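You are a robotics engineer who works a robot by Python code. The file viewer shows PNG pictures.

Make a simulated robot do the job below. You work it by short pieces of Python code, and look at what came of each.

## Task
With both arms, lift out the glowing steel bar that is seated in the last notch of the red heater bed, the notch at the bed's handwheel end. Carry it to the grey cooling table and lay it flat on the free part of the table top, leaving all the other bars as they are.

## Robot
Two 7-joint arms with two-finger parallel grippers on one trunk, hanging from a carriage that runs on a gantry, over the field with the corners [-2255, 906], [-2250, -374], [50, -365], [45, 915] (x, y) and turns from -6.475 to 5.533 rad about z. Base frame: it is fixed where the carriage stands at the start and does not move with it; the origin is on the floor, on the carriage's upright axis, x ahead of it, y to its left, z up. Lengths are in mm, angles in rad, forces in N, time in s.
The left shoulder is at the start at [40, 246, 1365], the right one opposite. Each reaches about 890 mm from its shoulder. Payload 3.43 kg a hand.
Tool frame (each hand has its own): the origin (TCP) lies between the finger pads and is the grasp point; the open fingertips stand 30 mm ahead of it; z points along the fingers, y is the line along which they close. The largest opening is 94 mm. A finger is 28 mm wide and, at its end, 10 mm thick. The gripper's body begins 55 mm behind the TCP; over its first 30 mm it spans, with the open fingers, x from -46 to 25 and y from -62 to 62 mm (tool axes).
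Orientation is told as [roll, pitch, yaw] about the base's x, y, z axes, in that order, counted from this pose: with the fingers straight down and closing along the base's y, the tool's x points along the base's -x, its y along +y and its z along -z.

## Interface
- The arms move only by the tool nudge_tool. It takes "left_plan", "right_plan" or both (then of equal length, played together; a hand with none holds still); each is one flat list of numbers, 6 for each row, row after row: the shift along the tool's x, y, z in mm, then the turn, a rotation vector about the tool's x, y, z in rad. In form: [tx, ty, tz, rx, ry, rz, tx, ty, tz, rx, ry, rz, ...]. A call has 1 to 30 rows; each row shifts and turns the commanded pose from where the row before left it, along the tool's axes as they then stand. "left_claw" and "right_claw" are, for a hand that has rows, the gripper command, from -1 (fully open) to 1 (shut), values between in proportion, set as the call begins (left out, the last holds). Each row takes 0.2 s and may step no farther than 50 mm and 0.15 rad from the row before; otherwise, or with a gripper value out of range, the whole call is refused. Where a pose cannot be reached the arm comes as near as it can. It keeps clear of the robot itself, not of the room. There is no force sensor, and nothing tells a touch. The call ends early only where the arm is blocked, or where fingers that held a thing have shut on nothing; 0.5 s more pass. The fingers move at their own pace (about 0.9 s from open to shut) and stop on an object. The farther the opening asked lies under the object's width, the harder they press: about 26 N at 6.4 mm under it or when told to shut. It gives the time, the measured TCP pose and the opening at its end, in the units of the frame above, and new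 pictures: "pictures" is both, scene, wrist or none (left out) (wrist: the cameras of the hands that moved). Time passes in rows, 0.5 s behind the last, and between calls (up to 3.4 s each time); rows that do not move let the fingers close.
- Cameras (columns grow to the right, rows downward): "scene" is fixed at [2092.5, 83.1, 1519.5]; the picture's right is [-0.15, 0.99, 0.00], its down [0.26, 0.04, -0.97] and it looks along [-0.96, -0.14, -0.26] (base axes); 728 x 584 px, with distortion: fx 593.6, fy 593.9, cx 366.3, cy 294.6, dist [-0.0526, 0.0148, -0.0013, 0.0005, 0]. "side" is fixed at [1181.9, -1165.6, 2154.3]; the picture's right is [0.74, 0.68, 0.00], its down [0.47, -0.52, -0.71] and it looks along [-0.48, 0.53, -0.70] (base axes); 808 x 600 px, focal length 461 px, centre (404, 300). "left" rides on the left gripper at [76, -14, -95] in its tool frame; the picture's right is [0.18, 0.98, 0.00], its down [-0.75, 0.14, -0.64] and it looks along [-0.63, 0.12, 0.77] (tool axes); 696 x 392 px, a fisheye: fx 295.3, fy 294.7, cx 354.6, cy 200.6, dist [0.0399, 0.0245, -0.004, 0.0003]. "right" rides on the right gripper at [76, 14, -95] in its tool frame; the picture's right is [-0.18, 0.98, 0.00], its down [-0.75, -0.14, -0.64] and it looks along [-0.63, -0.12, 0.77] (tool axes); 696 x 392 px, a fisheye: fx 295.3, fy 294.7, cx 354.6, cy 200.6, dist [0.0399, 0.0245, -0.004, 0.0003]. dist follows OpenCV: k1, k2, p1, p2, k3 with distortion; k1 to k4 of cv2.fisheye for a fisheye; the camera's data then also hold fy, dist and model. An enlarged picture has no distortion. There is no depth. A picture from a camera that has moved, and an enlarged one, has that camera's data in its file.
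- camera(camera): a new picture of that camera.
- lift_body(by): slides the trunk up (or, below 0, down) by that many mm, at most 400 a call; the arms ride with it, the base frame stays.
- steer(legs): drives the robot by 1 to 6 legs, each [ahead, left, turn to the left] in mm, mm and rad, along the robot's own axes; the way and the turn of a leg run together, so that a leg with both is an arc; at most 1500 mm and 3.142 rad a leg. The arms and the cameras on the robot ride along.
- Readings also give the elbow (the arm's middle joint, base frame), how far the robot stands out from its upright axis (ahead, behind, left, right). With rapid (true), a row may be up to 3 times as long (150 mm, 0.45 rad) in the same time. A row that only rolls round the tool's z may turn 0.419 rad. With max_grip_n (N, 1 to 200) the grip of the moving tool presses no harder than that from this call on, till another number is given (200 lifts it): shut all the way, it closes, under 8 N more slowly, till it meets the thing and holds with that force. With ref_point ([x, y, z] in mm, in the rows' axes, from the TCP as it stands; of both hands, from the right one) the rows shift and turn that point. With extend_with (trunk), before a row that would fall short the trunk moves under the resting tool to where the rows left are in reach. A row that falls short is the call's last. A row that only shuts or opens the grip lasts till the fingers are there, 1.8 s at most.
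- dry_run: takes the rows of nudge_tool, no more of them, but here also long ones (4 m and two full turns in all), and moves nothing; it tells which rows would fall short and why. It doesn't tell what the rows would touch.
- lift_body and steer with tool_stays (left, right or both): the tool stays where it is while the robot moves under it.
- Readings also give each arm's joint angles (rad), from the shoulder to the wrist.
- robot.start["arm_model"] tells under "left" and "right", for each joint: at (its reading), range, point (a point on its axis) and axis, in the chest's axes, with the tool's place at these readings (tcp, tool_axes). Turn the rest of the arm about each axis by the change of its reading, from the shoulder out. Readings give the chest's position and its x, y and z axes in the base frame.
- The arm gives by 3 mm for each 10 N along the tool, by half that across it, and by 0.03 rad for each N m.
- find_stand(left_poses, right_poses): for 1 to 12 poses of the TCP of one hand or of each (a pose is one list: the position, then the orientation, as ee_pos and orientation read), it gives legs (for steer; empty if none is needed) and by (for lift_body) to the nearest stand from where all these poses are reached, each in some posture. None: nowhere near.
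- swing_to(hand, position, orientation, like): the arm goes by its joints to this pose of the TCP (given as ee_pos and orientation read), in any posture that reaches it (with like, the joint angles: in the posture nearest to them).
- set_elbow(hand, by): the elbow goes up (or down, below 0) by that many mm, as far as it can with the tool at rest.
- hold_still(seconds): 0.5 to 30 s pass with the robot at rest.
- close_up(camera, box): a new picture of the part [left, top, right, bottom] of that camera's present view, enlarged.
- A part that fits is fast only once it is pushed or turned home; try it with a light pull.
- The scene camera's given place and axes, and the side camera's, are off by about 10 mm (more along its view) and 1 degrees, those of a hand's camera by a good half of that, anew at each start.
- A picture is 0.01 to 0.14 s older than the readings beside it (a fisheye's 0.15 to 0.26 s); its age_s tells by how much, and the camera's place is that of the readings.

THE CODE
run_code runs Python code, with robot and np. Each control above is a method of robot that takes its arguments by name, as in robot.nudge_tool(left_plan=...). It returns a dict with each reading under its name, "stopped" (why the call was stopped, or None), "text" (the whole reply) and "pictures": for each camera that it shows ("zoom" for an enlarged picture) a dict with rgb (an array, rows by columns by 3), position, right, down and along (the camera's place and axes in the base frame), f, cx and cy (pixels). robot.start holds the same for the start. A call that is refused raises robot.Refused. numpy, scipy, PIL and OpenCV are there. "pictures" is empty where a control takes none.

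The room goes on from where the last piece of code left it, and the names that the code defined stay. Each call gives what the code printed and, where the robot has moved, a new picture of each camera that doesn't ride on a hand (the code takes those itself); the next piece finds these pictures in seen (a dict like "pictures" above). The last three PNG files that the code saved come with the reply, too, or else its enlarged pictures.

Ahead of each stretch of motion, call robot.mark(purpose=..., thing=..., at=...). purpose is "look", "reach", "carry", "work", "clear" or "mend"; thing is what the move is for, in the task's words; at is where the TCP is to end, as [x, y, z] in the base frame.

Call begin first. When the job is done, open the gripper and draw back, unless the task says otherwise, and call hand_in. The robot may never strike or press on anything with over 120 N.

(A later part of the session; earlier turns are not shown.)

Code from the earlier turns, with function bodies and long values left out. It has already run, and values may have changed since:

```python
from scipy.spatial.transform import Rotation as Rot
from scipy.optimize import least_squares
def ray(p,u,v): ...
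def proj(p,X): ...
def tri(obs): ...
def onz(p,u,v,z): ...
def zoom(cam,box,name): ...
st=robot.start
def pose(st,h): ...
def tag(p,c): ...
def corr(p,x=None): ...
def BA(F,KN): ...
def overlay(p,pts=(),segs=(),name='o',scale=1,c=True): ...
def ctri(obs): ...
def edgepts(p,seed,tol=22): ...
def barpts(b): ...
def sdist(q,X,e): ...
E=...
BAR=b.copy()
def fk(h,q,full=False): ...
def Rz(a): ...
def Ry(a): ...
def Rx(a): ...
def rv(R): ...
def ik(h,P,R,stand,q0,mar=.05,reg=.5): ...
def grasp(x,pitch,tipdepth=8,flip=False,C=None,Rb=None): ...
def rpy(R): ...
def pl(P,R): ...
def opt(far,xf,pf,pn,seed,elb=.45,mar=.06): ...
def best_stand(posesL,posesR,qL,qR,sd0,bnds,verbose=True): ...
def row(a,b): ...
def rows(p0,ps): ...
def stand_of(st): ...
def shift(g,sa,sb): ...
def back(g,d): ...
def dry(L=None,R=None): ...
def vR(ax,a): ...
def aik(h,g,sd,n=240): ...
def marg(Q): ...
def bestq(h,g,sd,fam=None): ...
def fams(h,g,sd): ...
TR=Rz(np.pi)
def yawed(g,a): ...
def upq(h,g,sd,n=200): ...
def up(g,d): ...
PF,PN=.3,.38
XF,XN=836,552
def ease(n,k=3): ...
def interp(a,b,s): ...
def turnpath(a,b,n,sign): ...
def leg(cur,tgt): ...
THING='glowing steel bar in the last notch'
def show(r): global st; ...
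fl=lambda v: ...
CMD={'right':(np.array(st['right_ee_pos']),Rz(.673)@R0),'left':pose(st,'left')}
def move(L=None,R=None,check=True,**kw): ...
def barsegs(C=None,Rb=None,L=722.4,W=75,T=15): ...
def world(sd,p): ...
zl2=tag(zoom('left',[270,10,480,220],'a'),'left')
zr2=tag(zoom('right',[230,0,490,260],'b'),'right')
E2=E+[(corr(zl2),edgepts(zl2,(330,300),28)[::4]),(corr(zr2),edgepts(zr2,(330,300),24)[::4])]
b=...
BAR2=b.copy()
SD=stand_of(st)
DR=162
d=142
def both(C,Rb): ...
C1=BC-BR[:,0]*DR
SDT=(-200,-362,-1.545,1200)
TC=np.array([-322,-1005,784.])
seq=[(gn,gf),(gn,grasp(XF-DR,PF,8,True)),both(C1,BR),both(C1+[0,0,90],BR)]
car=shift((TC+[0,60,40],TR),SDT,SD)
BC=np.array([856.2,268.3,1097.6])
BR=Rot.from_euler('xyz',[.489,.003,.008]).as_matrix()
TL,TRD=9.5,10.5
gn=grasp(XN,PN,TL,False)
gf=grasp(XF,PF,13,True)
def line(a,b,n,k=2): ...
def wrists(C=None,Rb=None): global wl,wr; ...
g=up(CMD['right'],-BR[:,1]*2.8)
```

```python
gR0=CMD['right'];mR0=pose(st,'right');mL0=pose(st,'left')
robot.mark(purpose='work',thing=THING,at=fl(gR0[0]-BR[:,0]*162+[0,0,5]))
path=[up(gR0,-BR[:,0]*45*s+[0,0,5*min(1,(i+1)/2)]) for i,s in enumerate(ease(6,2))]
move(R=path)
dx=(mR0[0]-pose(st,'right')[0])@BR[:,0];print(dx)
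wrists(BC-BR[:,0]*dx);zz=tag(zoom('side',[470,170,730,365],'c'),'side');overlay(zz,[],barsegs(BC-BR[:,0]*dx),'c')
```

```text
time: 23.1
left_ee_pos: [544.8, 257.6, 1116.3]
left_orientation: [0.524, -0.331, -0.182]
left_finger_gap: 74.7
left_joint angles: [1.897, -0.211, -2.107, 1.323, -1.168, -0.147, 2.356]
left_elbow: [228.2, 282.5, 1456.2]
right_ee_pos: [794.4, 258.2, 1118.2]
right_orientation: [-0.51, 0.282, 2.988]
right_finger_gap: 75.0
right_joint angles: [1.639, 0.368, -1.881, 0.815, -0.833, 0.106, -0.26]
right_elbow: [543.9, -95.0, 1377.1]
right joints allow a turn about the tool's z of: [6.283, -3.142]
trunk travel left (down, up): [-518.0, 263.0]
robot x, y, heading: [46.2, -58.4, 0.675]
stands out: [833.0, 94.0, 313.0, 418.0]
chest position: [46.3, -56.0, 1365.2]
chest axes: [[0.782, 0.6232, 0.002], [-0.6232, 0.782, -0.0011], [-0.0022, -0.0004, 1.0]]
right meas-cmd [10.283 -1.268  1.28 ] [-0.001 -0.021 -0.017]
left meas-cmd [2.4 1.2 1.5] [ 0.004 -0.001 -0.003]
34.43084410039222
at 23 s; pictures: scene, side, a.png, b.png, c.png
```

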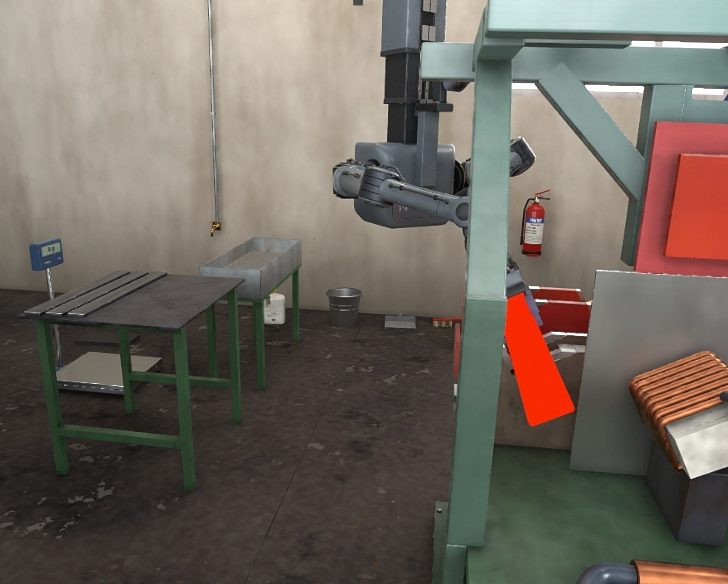

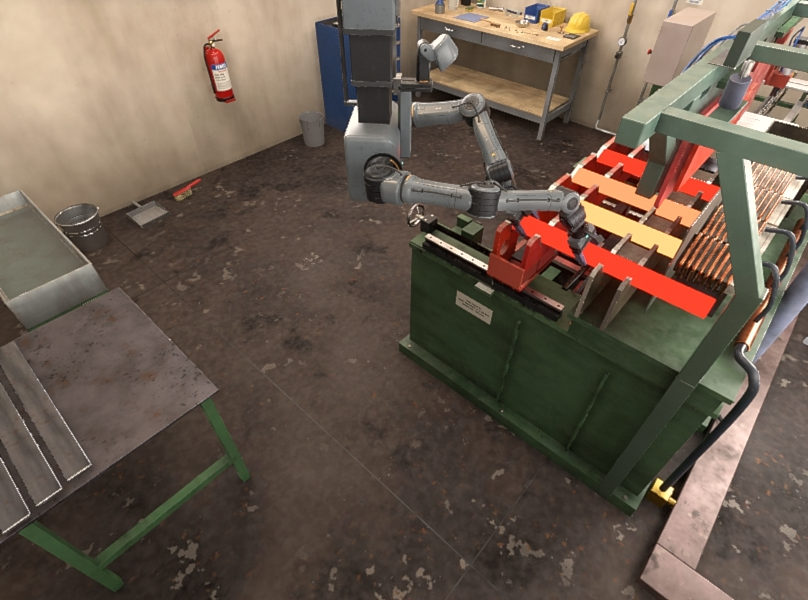

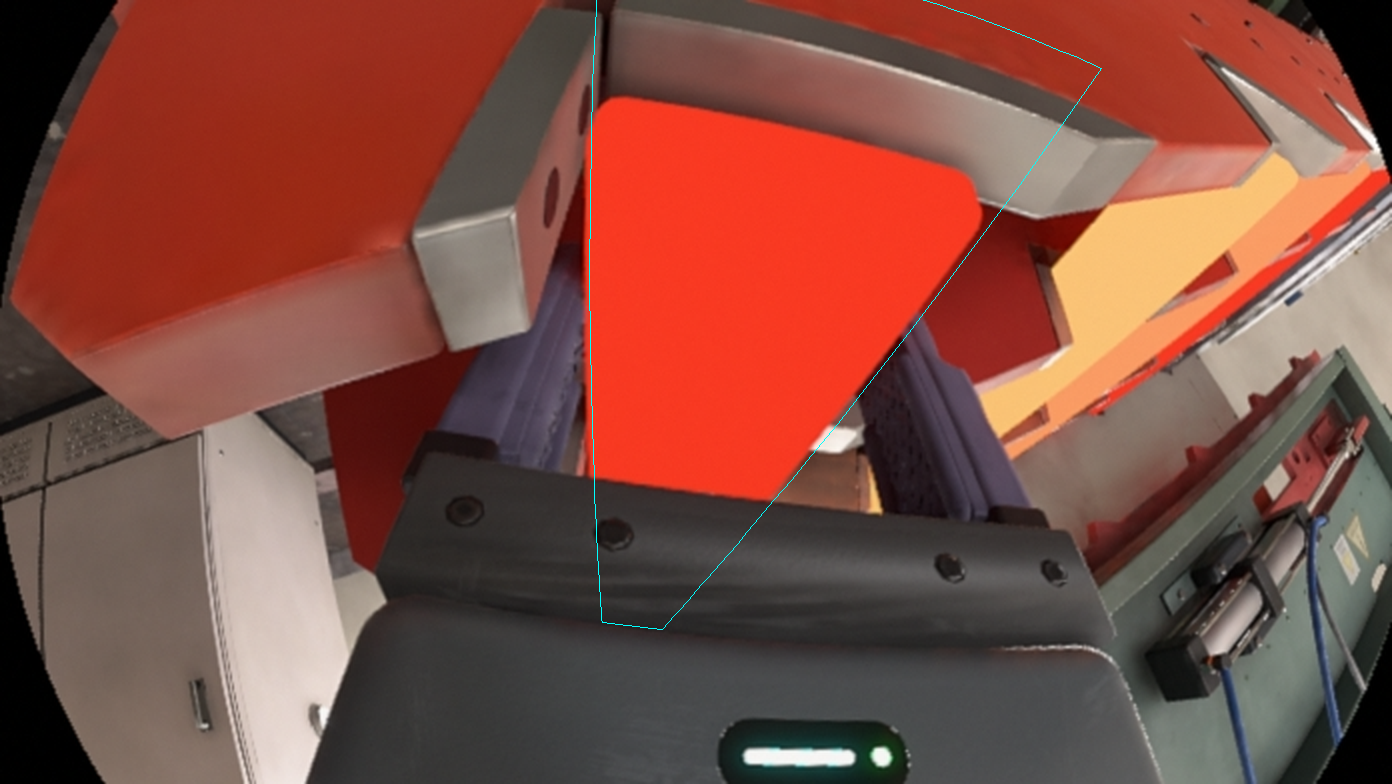

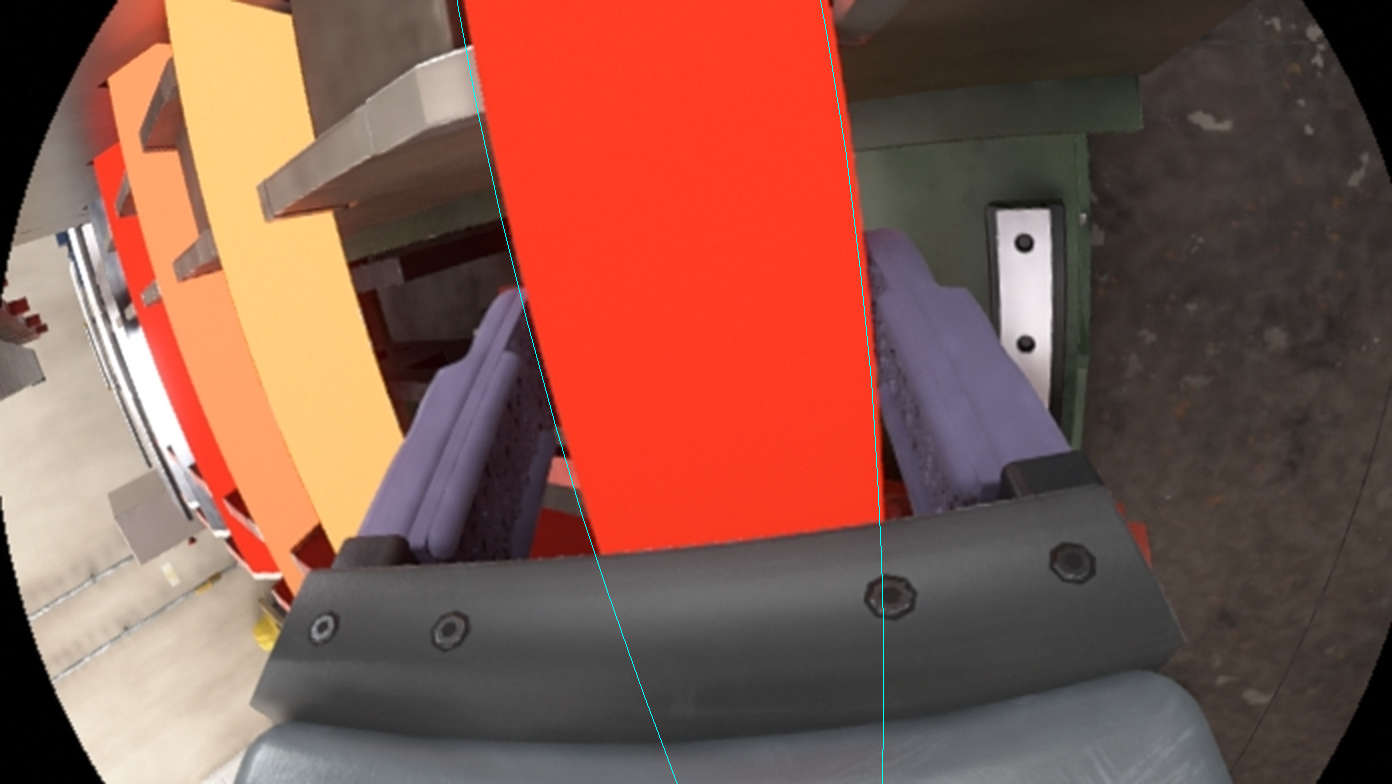

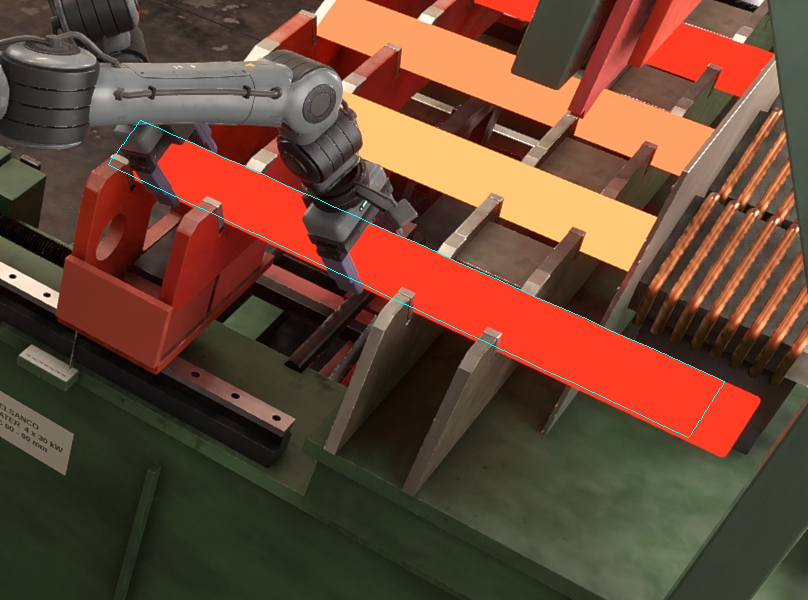

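```python
ST_SLIP=st
BC0=BC.copy();BC=BC-BR[:,0]*2.5
gf=grasp(834,PF,14,True);gf=up(gf,-BR[:,1]*.8)
gl=up(CMD['left'],-BR[:,2]*2+BR[:,1]*1.0)
# check the planned two-handed draw before moving
PIV=BC+BR[:,0]*(975-BC[0])+BR@[0,-37.5,-7.5]
def rigid(g,sw,sn,D):
    Q=Rot.from_rotvec(BR@[0,sn,-sw]).as_matrix()
    return PIV+Q@(g[0]-BR[:,0]*D-PIV),Q@g[1]
print('left raise (bar axes)',BR.T@(rigid(gl,.058,.052,0)[0]-gl[0]))
sq=[(0,0,0),(.058,.052,0),(.058,.052,165),(0,0,165)]
print(robot.dry_run(left_plan=rows(CMD['left'],[rigid(gl,*s) for s in sq]),right_plan=rows(CMD['right'],[rigid(gf,*s) for s in sq]))['text'])
robot.mark(purpose='mend',thing=THING,at=fl(gf[0]))
a=up(CMD['right'],BR[:,0]*10)
Rr=[interp(CMD['right'],a,s) for s in (.4,.7,1)]+line(a,gf,4,1)
move(L=line(CMD['left'],gl,7),R=Rr,right_claw=-.8)
ST_FREE=st
move(L=[gl],R=[gf],left_claw=1,right_claw=1,max_grip_n=200,check=False)
ST_GRIP=st
def inbar(h,C=None,Rb=None):
    C=BC if C is None else C;Rb=BR if Rb is None else Rb
    P,R=pose(st,h);return Rb.T@(P+R[:,2]*30-C)
print(inbar('left'),inbar('right'))
```

```text
left raise (bar axes) [ 4.766 24.973 22.39 ]
every row is in reach
time: 24.9
left_ee_pos: [543.8, 257.7, 1114.1]
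left_orientation: [0.524, -0.331, -0.182]
left_finger_gap: 74.7
left_joint angles: [1.895, -0.211, -2.108, 1.319, -1.164, -0.148, 2.351]
left_elbow: [226.2, 280.0, 1452.7]
right_ee_pos: [830.0, 259.5, 1110.3]
right_orientation: [-0.504, 0.259, 3.0]
right_finger_gap: 84.6
right_joint angles: [1.573, 0.131, -2.07, 0.293, -0.785, 0.463, -0.33]
right_elbow: [505.7, -28.1, 1349.8]
left joints allow a turn about the tool's z of: [5.585, -0.873]
right joints allow a turn about the tool's z of: [3.316, -3.142]
trunk travel left (down, up): [-518.0, 263.0]
robot x, y, heading: [46.2, -58.3, 0.675]
stands out: [863.0, 94.0, 314.0, 351.0]
chest position: [44.9, -56.9, 1364.7]
chest axes: [[0.782, 0.6233, 0.0002], [-0.6233, 0.782, 0.0], [-0.0001, -0.0001, 1.0]]
right meas-cmd [ 0.436 -0.994  0.054] [-0.003  0.002 -0.006]
left meas-cmd [ 1.418 -0.522  0.596] [ 0.004 -0.001 -0.003]
time: 26.0
left_ee_pos: [543.8, 257.7, 1114.1]
left_orientation: [0.523, -0.331, -0.179]
left_finger_gap: 75.1
left_joint angles: [1.894, -0.211, -2.108, 1.319, -1.164, -0.148, 2.353]
left_elbow: [226.2, 280.0, 1452.7]
right_ee_pos: [829.8, 261.8, 1110.8]
right_orientation: [-0.506, 0.259, 3.002]
right_finger_gap: 79.4
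right_joint angles: [1.573, 0.126, -2.08, 0.288, -0.778, 0.469, -0.323]
right_elbow: [504.1, -25.7, 1350.1]
left joints allow a turn about the tool's z of: [5.585, -0.873]
right joints allow a turn about the tool's z of: [3.316, -3.142]
trunk travel left (down, up): [-518.0, 263.0]
robot x, y, heading: [46.2, -58.3, 0.675]
stands out: [863.0, 94.0, 314.0, 350.0]
chest position: [44.9, -56.6, 1364.7]
chest axes: [[0.7819, 0.6234, 0.0004], [-0.6234, 0.7819, 0.0002], [-0.0002, -0.0004, 1.0]]
right meas-cmd [0.236 1.306 0.554] [-0.001  0.002 -0.004]
left meas-cmd [ 1.418 -0.522  0.596] [ 0.003 -0.001 -0.001]
[-298.864    0.241  -10.304] [-15.129   0.533 -14.124]
at 26 s; pictures: scene, side
```

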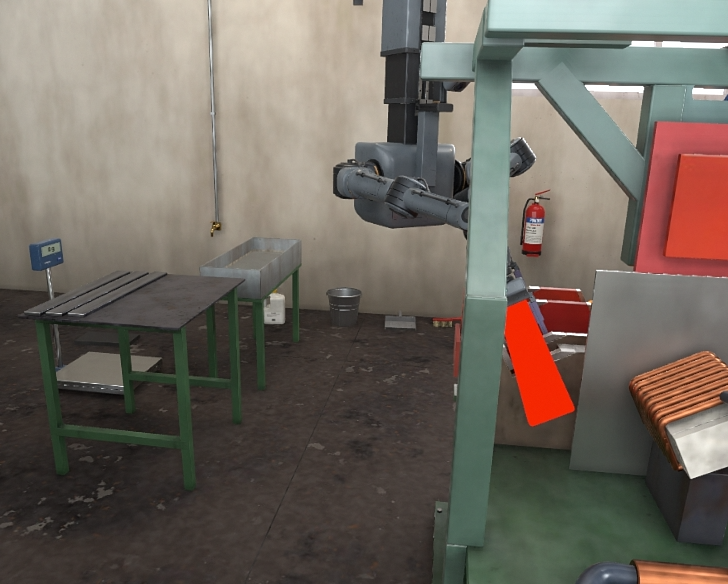

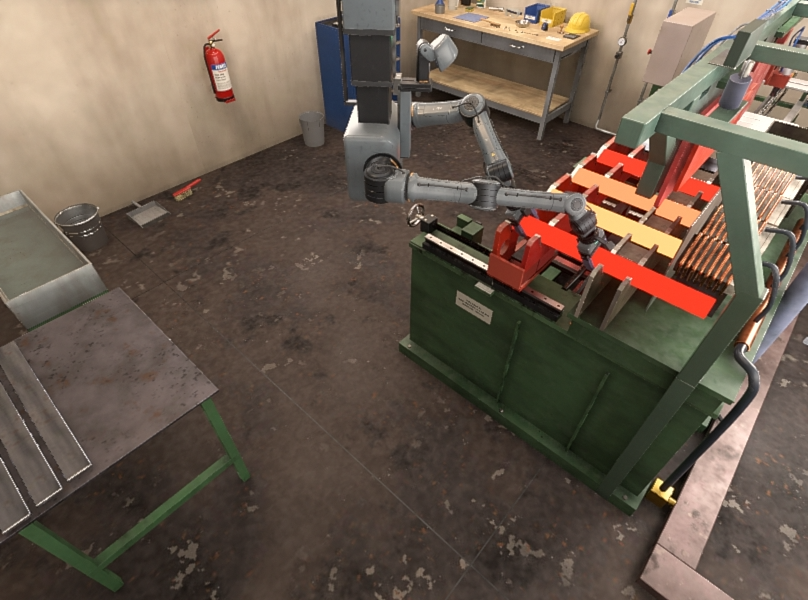

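```python
r=robot.camera(camera='right');print(r['text'])
za2=tag(zoom('right',[200,80,520,290],'a'),'right');zb2=tag(zoom('side',[555,215,635,275],'b'),'side')
```

```text
taken
at 26 s; pictures: a.png, b.png
```

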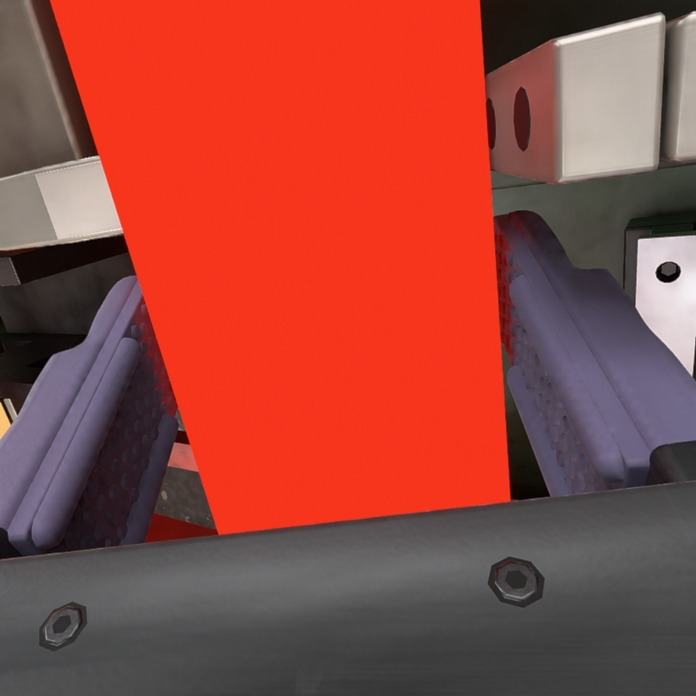

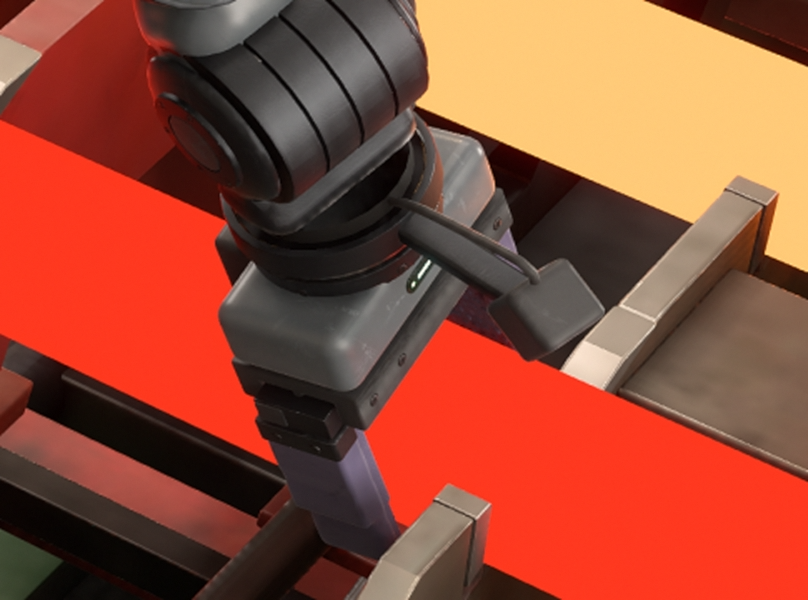

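```python
SW,SN=.058,.052
BIAS=BR[:,2]*3.5+np.array([0,0,3.])
robot.mark(purpose='work',thing=THING,at=fl(rigid(gf,SW,SN,165)[0]+BIAS))
ss=ease(6,2)
move(L=[rigid(gl,SW*s,SN*s,0) for s in ss],R=[up(rigid(gf,SW*s,SN*s,0),BIAS*min(1,2*s)) for s in ss])
def barpose(sw,sn,D):return rigid((BC,BR),sw,sn,D)
print(inbar('left'),inbar('right'))
wrists(*barpose(SW,SN,0));zz=tag(zoom('side',[470,170,730,365],'c'),'side');overlay(zz,[],barsegs(*barpose(SW,SN,0)),'c')
```

```text
time: 28.3
left_ee_pos: [545.8, 269.2, 1137.9]
left_orientation: [0.501, -0.258, -0.193]
left_finger_gap: 75.1
left_joint angles: [1.927, -0.208, -2.089, 1.251, -1.203, -0.04, 2.238]
left_elbow: [225.1, 278.3, 1464.7]
right_ee_pos: [830.7, 263.8, 1122.7]
right_orientation: [-0.498, 0.191, 2.985]
right_finger_gap: 75.1
right_joint angles: [1.597, 0.086, -2.424, 0.257, -0.572, 0.745, 0.023]
right_elbow: [501.6, -22.3, 1350.7]
left joints allow a turn about the tool's z of: [2.094, -0.873]
right joints allow a turn about the tool's z of: [2.967, -3.142]
trunk travel left (down, up): [-518.0, 263.0]
robot x, y, heading: [46.2, -58.3, 0.675]
stands out: [864.0, 94.0, 315.0, 353.0]
chest position: [44.4, -57.5, 1364.3]
chest axes: [[0.7819, 0.6234, -0.001], [-0.6234, 0.7819, 0.0006], [0.0012, 0.0001, 1.0]]
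right meas-cmd [-2.606  1.071 -4.14 ] [ 0.002 -0.003  0.004]
left meas-cmd [-1.349 -0.59  -7.086] [-0.003  0.002  0.006]
[-298.471   20.823    4.728] [-15.749   7.573  -4.972]
at 28 s; pictures: scene, side, a.png, b.png, c.png
```

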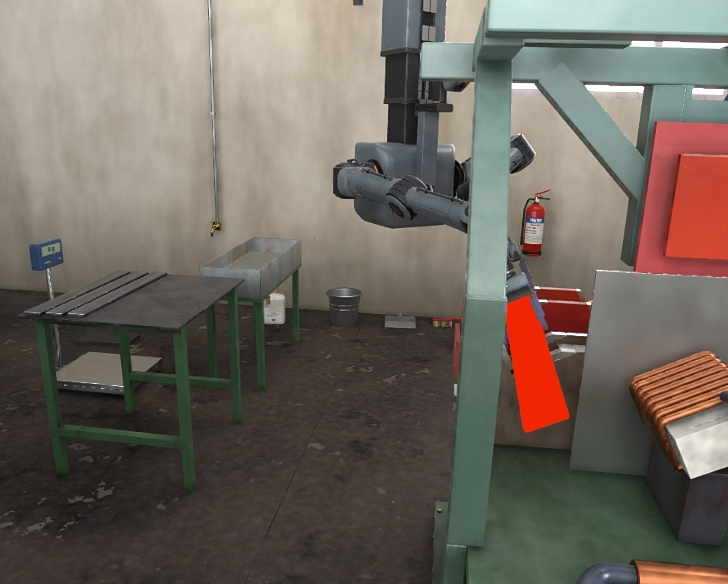

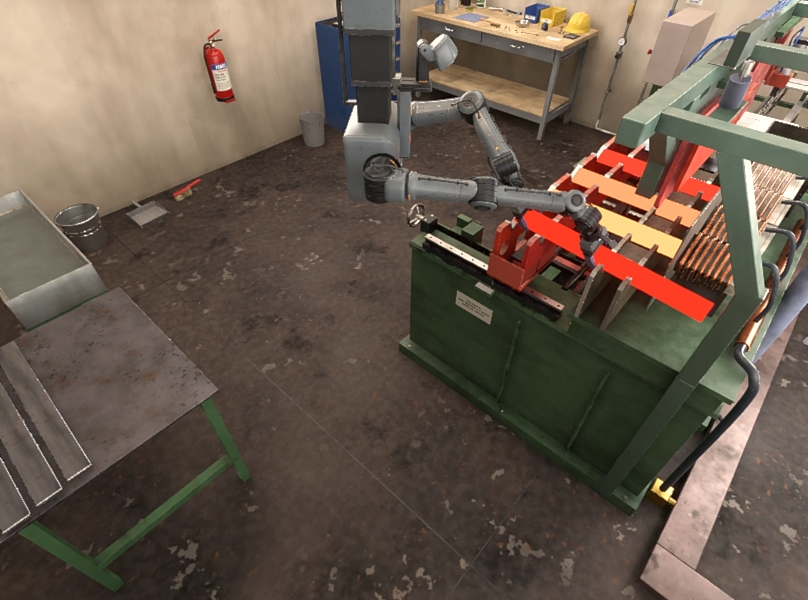

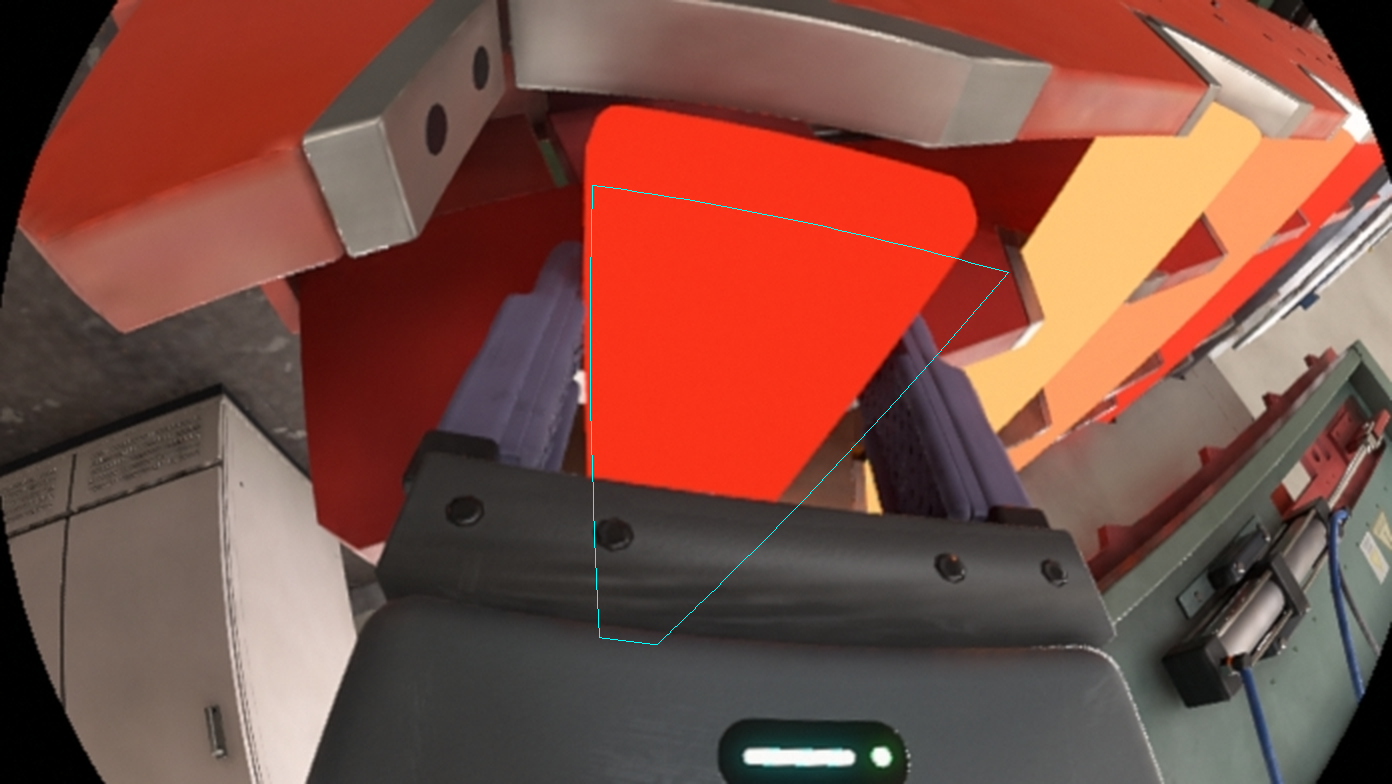

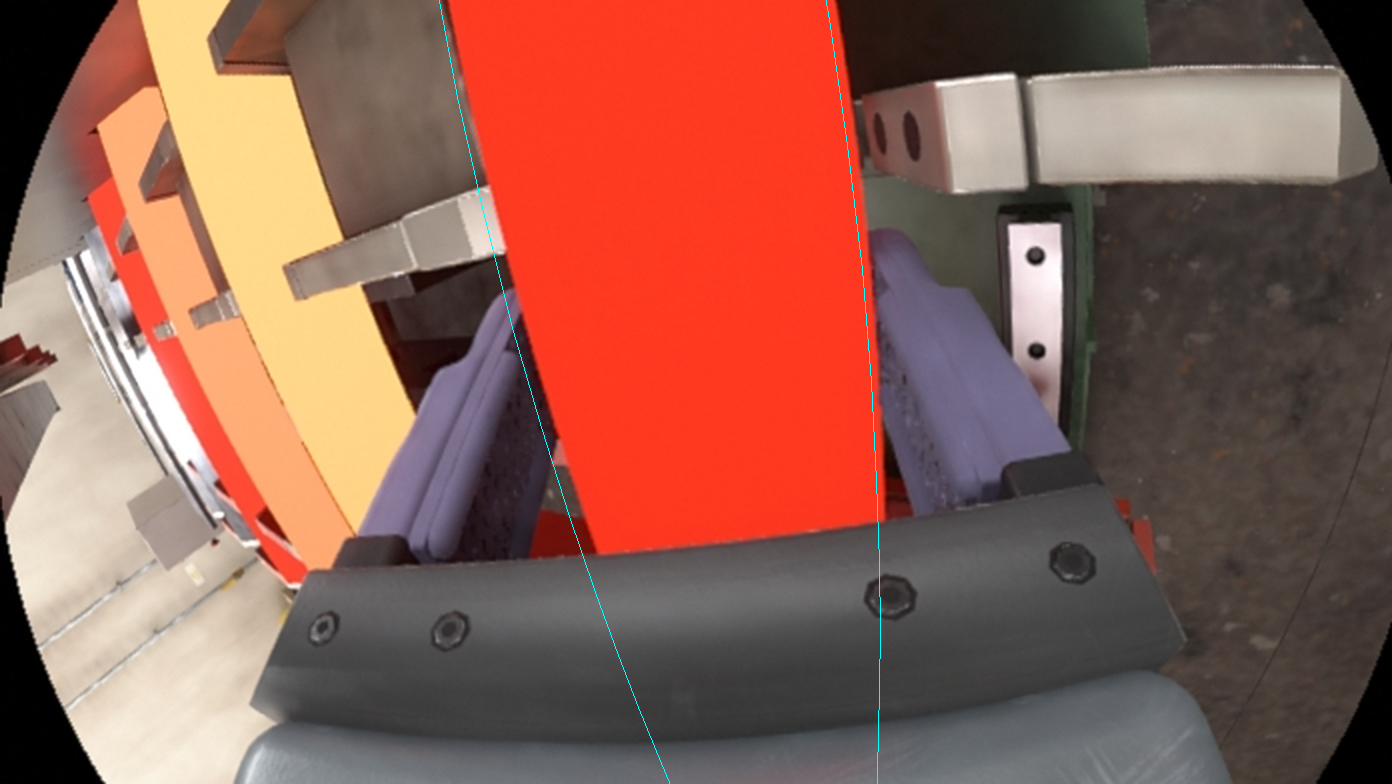

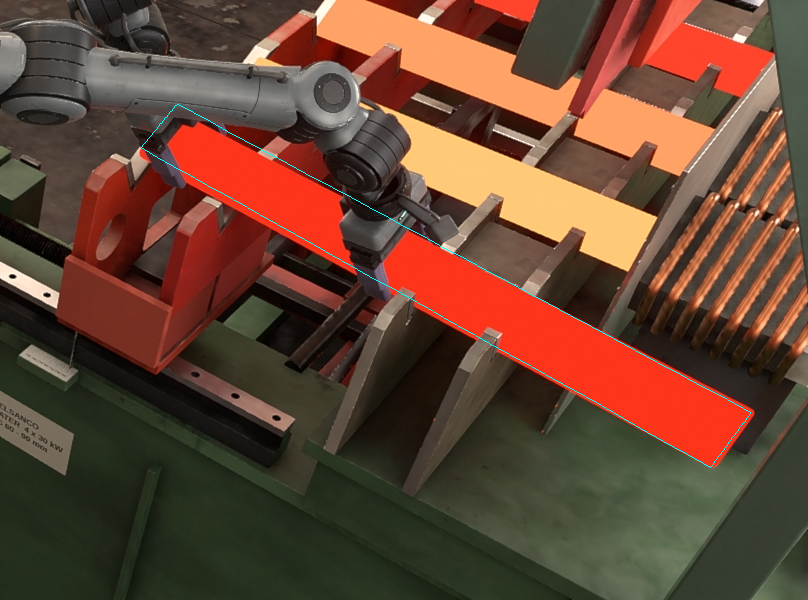

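```python
ST_RAISE=st
Ds=167*ease(14,4)
def lev(D):
    t=np.clip((D-112)/(167-112),0,1);return 1-t*t
L_=[rigid(gl,SW*lev(D),SN*lev(D),D) for D in Ds]
R_=[up(rigid(gf,SW*lev(D),SN*lev(D),D),BR[:,2]*3.3+np.array([0,0,3.])*lev(D)) for D in Ds]
print([(round(D),round(lev(D),2)) for D in Ds])
robot.mark(purpose='work',thing=THING,at=fl(R_[-1][0]))
move(L=L_,R=R_)
print(inbar('left'),inbar('right'))
dx=-298.9-inbar('left')[0];print(dx)
wrists(BC-BR[:,0]*dx);zz=tag(zoom('side',[450,160,710,355],'c'),'side');overlay(zz,[],barsegs(BC-BR[:,0]*dx),'c')
```

```text
[(3, np.float64(1.0)), (10, np.float64(1.0)), (20, np.float64(1.0)), (33, np.float64(1.0)), (50, np.float64(1.0)), (67, np.float64(1.0)), (84, np.float64(1.0)), (100, np.float64(1.0)), (117, np.float64(0.99)), (134, np.float64(0.85)), (147, np.float64(0.6)), (157, np.float64(0.33)), (164, np.float64(0.12)), (167, np.float64(0.0))]
time: 31.6
left_ee_pos: [385.8, 253.9, 1121.6]
left_orientation: [0.521, -0.35, -0.187]
left_finger_gap: 75.1
left_joint angles: [2.058, 0.031, -2.087, 2.056, -1.251, -0.3, 2.784]
left_elbow: [172.3, 337.8, 1507.5]
right_ee_pos: [673.4, 258.1, 1115.6]
right_orientation: [-0.509, 0.274, 2.995]
right_finger_gap: 75.1
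right_joint angles: [1.717, 0.503, -1.897, 1.401, -0.867, -0.155, 0.079]
right_elbow: [557.2, -139.0, 1402.0]
left joints allow a turn about the tool's z of: [4.189, -0.175]
right joints allow a turn about the tool's z of: [6.283, -3.491]
trunk travel left (down, up): [-518.0, 263.0]
robot x, y, heading: [46.4, -58.3, 0.673]
stands out: [737.0, 94.0, 315.0, 466.0]
chest position: [48.2, -56.2, 1364.1]
chest axes: [[0.7822, 0.6231, 0.003], [-0.6231, 0.7822, -0.0019], [-0.0035, -0.0004, 1.0]]
right meas-cmd [10.808  0.492  1.939] [-0.001 -0.013 -0.01 ]
left meas-cmd [10.412 -2.986  7.595] [-0.002 -0.019 -0.009]
[-456.35     1.162   -2.679] [-171.098    0.439   -9.002]
157.45036056786967
at 32 s; pictures: scene, side, a.png, b.png, c.png
```

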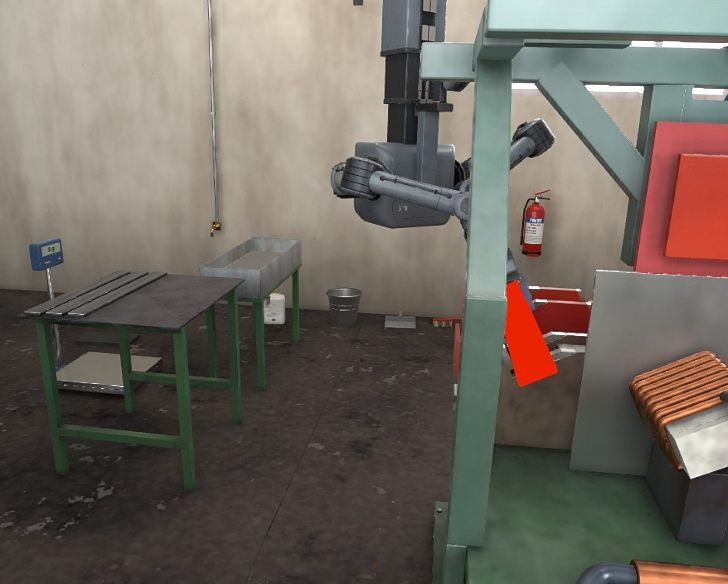

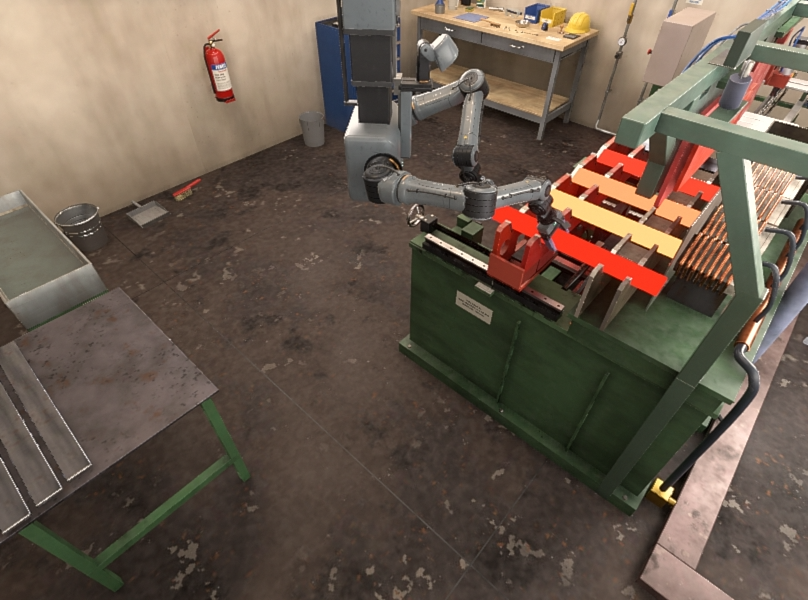

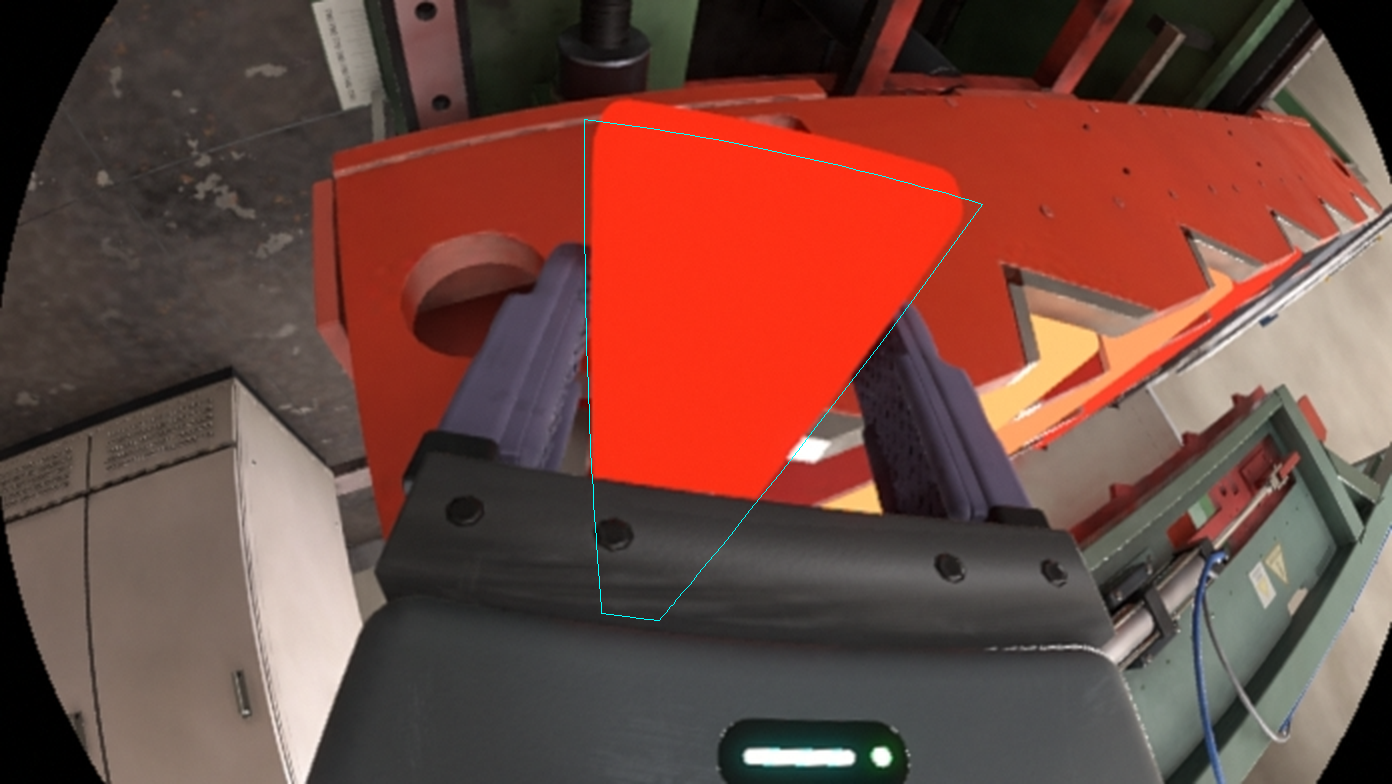

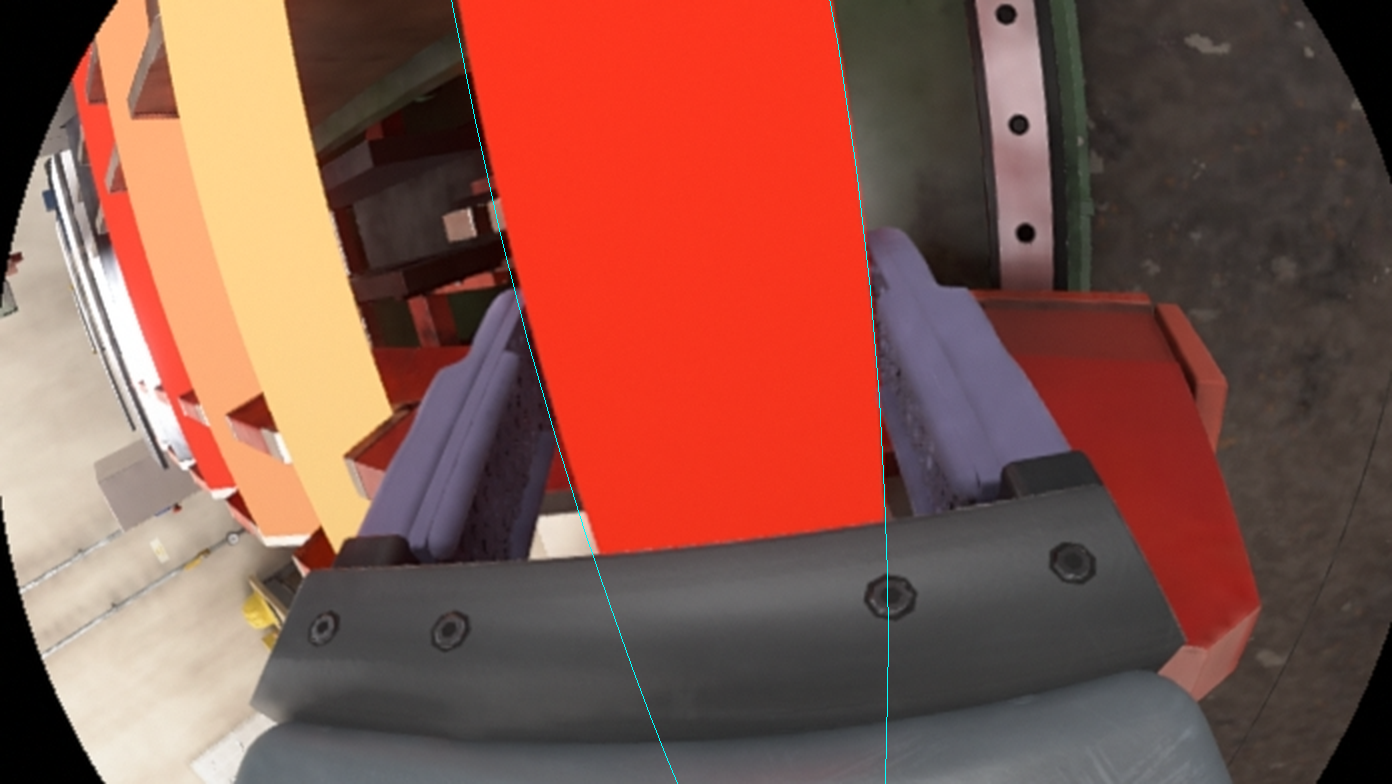

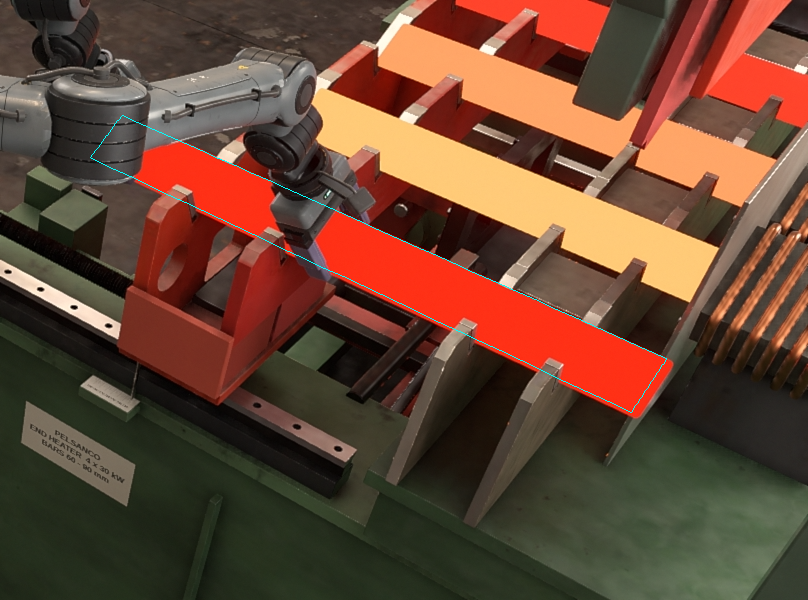

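```python
ST_DRAWN=st
# rib start, from the right hand camera
P,R=pose(ST_GRIP,'right')
for u,v,s in [(130,338,-1),(171,414,-1),(517,274,1),(510,366,1)]:
    o,dv=ray(corr(za2),u,v);o=R.T@(o-P);dv=R.T@dv;print('rib end',o+dv*(s*39-o[1])/dv[1])
# where the bar is now
ze2=tag(zoom('side',[590,235,690,310],'a'),'side');zs2=tag(zoom('scene',[495,330,585,400],'b'),'scene')
En=[(corr(ze2),edgepts(ze2,tuple(proj(corr(ze2),[1020,268,1105])[0].astype(int)),28)[::3]),(corr(wl),edgepts(wl,(370,130),28)[::2])]
for q,e in En:
    c=[]
    for D in np.arange(145,168,.5):
        b=BAR2.copy();b[:3]-=BR[:,0]*(D+2.5);c.append((np.minimum(np.abs(sdist(q,barpts(b),e)+1),4).mean(),D))
    print(min(c))
BC=BC-BR[:,0]*156;print(BC)
SD=stand_of(st)
def rolled(phi,lift=(0,0,0)):
    a=phi-.489
    # box corner geometry: lower face corner on the seat, upper face corner on the tooth
    w=-37.5+37.5*np.cos(a)+7.5*np.sin(a);n=-7.5+37.5*np.sin(a)+7.5*np.cos(a)
    return BC+BR@[0,w,n]+np.array(lift,float),BR@Rx(a)
def hands(bp,d,pn,pf,tl=9.5,tr=10.5):return grasp(BC[0]-d,pn,tl,False,*bp),grasp(BC[0]+d,pf,tr,True,*bp)
def anyq(h,g,sd,n=160):
    Q=aik(h,g,sd,n);Q=Q[(Q[:,1]<1.5)&(Q[:,2]<-.3)&(Q[:,4]<.6)]
    if not len(Q):return -9,None
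    m=marg(Q);i=m.argmax();return m[i],Q[i]
keys=[rolled(.489),rolled(.75),rolled(1.0),rolled(1.2,(0,15,40)),rolled(1.3,(0,20,90))]
for d,pn,pf in [(120,.38,.3),(125,.3,.25),(135,.2,.3)]:
    print(d,pn,pf)
    for k in keys:
        a,b=hands(k,d,pn,pf);ml,ql=anyq('left',a,SD);mr,qr=anyq('right',b,SD);print('   ',round(ml,2),ql if ql is None else ql.round(2),round(mr,2),qr if qr is None else qr.round(2))
```

```text
rib end [  9.446 -39.      8.004]
rib end [-13.944 -39.      9.062]
rib end [15.698 39.    -1.185]
rib end [-7.601 39.     1.654]
(np.float64(1.545908875255273), np.float64(149.0))
(np.float64(1.8149278427448186), np.float64(159.0))
[ 697.706  267.032 1098.075]
120 0.38 0.3
    0.26 [ 0.83 -0.14 -0.92  1.36  0.19 -1.7  -0.08] 0.37 [ 1.7   0.28 -2.2   0.72 -0.65  0.36 -0.08]
    0.26 [ 0.95 -0.1  -1.14  1.34 -0.01 -1.75  0.21] 0.62 [ 1.62  0.53 -1.93  0.97 -0.51  0.17 -0.16]
    0.21 [ 1.08 -0.11 -1.4   1.29 -0.01 -1.8   0.3 ] 0.75 [ 1.49  0.68 -1.79  1.1  -0.27  0.14 -0.19]
    0.13 [ 1.21 -0.11 -1.53  1.29 -0.01 -1.87  0.28] 0.79 [ 1.47  0.72 -1.76  1.14 -0.08  0.16 -0.13]
    0.08 [ 1.3  -0.11 -1.55  1.32 -0.01 -1.93  0.22] 0.84 [ 1.48  0.76 -1.69  1.19 -0.06  0.16 -0.11]
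125 0.3 0.25
    0.23 [ 0.86 -0.17 -0.92  1.31  0.23 -1.77 -0.1 ] 0.26 [ 1.69  0.23 -2.29  0.61 -0.6   0.51 -0.05]
    0.2 [ 0.96 -0.13 -1.13  1.29 -0.01 -1.81  0.2 ] 0.54 [ 1.64  0.49 -2.    0.89 -0.47  0.3  -0.13]
    0.15 [ 1.08 -0.15 -1.37  1.23 -0.01 -1.86  0.29] 0.67 [ 1.53  0.65 -1.88  1.02 -0.23  0.25 -0.14]
    0.08 [ 1.2  -0.15 -1.51  1.23  0.01 -1.93  0.26] 0.72 [ 1.5   0.7  -1.84  1.07 -0.05  0.26 -0.08]
    0.02 [ 1.29 -0.15 -1.53  1.27 -0.01 -1.99  0.21] 0.77 [ 1.51  0.74 -1.77  1.12 -0.03  0.26 -0.07]
135 0.2 0.3
    0.15 [ 0.86 -0.21 -0.84  1.26 -0.01 -1.86  0.07] 0.25 [ 1.69  0.22 -2.31  0.6  -0.58  0.47 -0.03]
    0.11 [ 0.97 -0.17 -1.11  1.23 -0.01 -1.89  0.19] 0.53 [ 1.64  0.49 -2.02  0.88 -0.45  0.25 -0.12]
    0.07 [ 1.08 -0.19 -1.36  1.17  0.01 -1.94  0.26] 0.67 [ 1.53  0.64 -1.89  1.02 -0.21  0.2  -0.13]
    0.0 [ 1.19 -0.19 -1.48  1.17 -0.01 -2.01  0.26] 0.71 [ 1.49  0.69 -1.83  1.06 -0.05  0.21 -0.09]
    -0.06 [ 1.28 -0.19 -1.51  1.21 -0.01 -2.06  0.21] 0.76 [ 1.52  0.73 -1.79  1.11 -0.01  0.21 -0.05]
at 32 s; pictures: a.png, b.png
```

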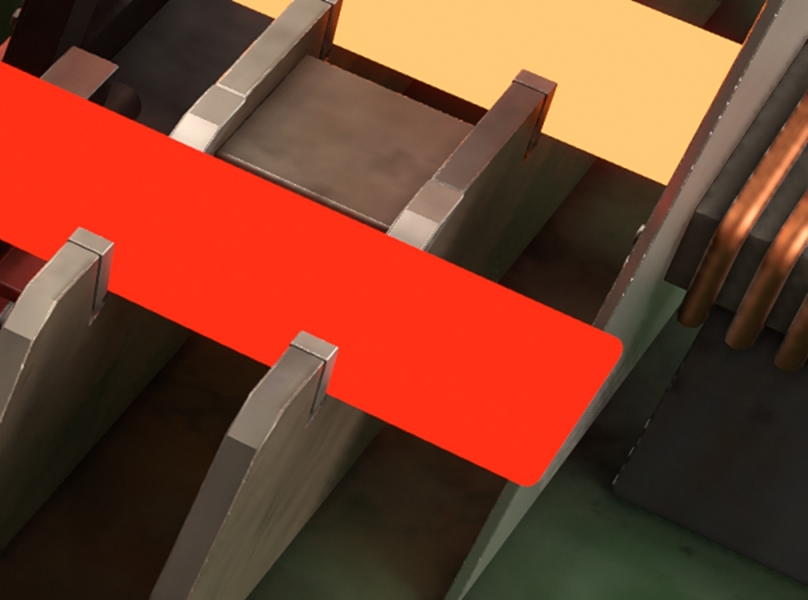

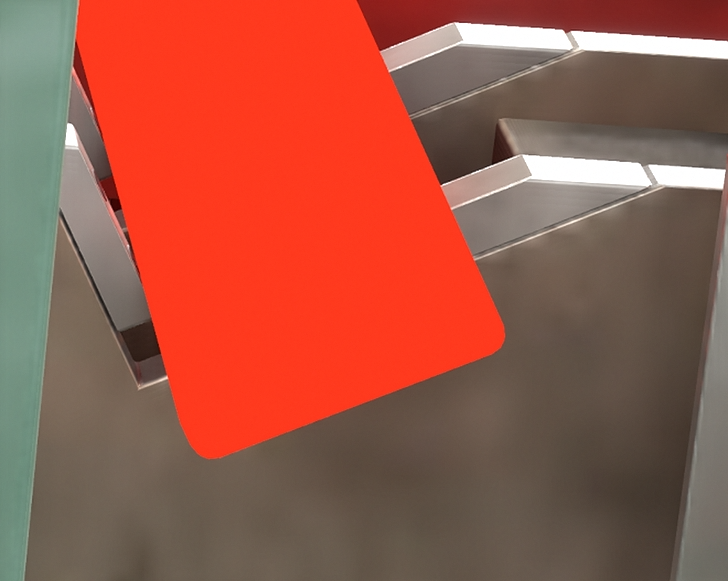

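```python
BC=BC+BR[:,0]*2
keys=[rolled(.489),rolled(.75),rolled(1.0),rolled(1.2,(0,15,40)),rolled(1.3,(0,20,90))]
def dry2(seq):
    return robot.dry_run(left_plan=rows(CMD['left'],[s[0] for s in seq]),right_plan=rows(CMD['right'],[s[1] for s in seq]))['text']
for d,pn,pf in [(122,.38,.3),(125,.3,.28)]:
    H=[hands(k,d,pn,pf) for k in keys]
    seq=[(up(CMD['left'],BR[:,2]*80),H[0][1]),(back(H[0][0],85),H[0][1])]+H
    print(d,pn,pf,dry2(seq))
for k in keys:
    print('--');fams('left',hands(k,122,.38,.3)[0],SD)
```

```text
122 0.38 0.3 left hand would fall short: row 5, 6, 7 (row 5: joint 2, 5 at its end (1 is at the shoulder); short by 8.0 mm and 0.157 rad; the last pose is in reach with the trunk moved by 50.0 mm; with extend_with the robot looks for a place from which the rows are in reach)
125 0.3 0.28 left hand would fall short: row 5, 6, 7 (row 5: joint 2, 5 at its end (1 is at the shoulder); short by 11.0 mm and 0.262 rad; the last pose is in reach with the trunk moved by 50.0 mm; with extend_with the robot looks for a place from which the rows are in reach)
--
    0.1 [ 1.92 -0.3  -2.2   1.2  -1.09 -0.04  2.34]
    0.19 [ 1.75 -0.21 -1.93  1.13 -1.28 -0.28  2.17]
    0.12 [ 1.67 -0.19 -1.8   1.1  -1.35 -0.41  2.1 ]
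    0.25 [ 0.85 -0.15 -1.    1.32  0.55 -1.71 -0.35]
    0.26 [ 0.83 -0.14 -0.91  1.36  0.19 -1.7  -0.08]
    0.15 [ 0.89 -0.25 -0.6   1.18 -1.14 -1.71  0.99]
--
    -0.03 [ 1.85 -0.44 -2.2   1.09 -1.29 -0.21  2.31]
    0.04 [ 1.72 -0.36 -1.97  1.03 -1.43 -0.45  2.18]
    0.23 [ 1.04 -0.17 -1.4   1.2   1.   -1.77 -0.57]
    0.26 [ 0.96 -0.1  -1.15  1.34 -0.   -1.75  0.2 ]
    0.25 [ 0.94 -0.13 -1.    1.3  -0.53 -1.75  0.6 ]
--
    0.21 [ 1.08 -0.11 -1.4   1.29 -0.   -1.8   0.3 ]
    0.21 [ 1.08 -0.11 -1.4   1.29 -0.01 -1.8   0.3 ]
    0.02 [ 1.07 -0.33 -1.    0.93 -1.45 -1.88  1.45]
--
    0.1 [ 1.3  -0.17 -1.8   1.2   0.79 -1.91 -0.3 ]
    0.13 [ 1.21 -0.11 -1.53  1.29  0.   -1.87  0.28]
    0.13 [ 1.16 -0.13 -1.4   1.27 -0.37 -1.88  0.55]
    -0.05 [ 1.08 -0.35 -1.    0.93 -1.47 -2.06  1.39]
--
    0.04 [ 1.4  -0.16 -1.8   1.26  0.66 -1.96 -0.25]
    0.08 [ 1.3  -0.11 -1.55  1.32 -0.   -1.93  0.22]
    0.06 [ 1.24 -0.13 -1.4   1.3  -0.4  -1.94  0.5 ]
at 32 s; pictures: scene, side
```

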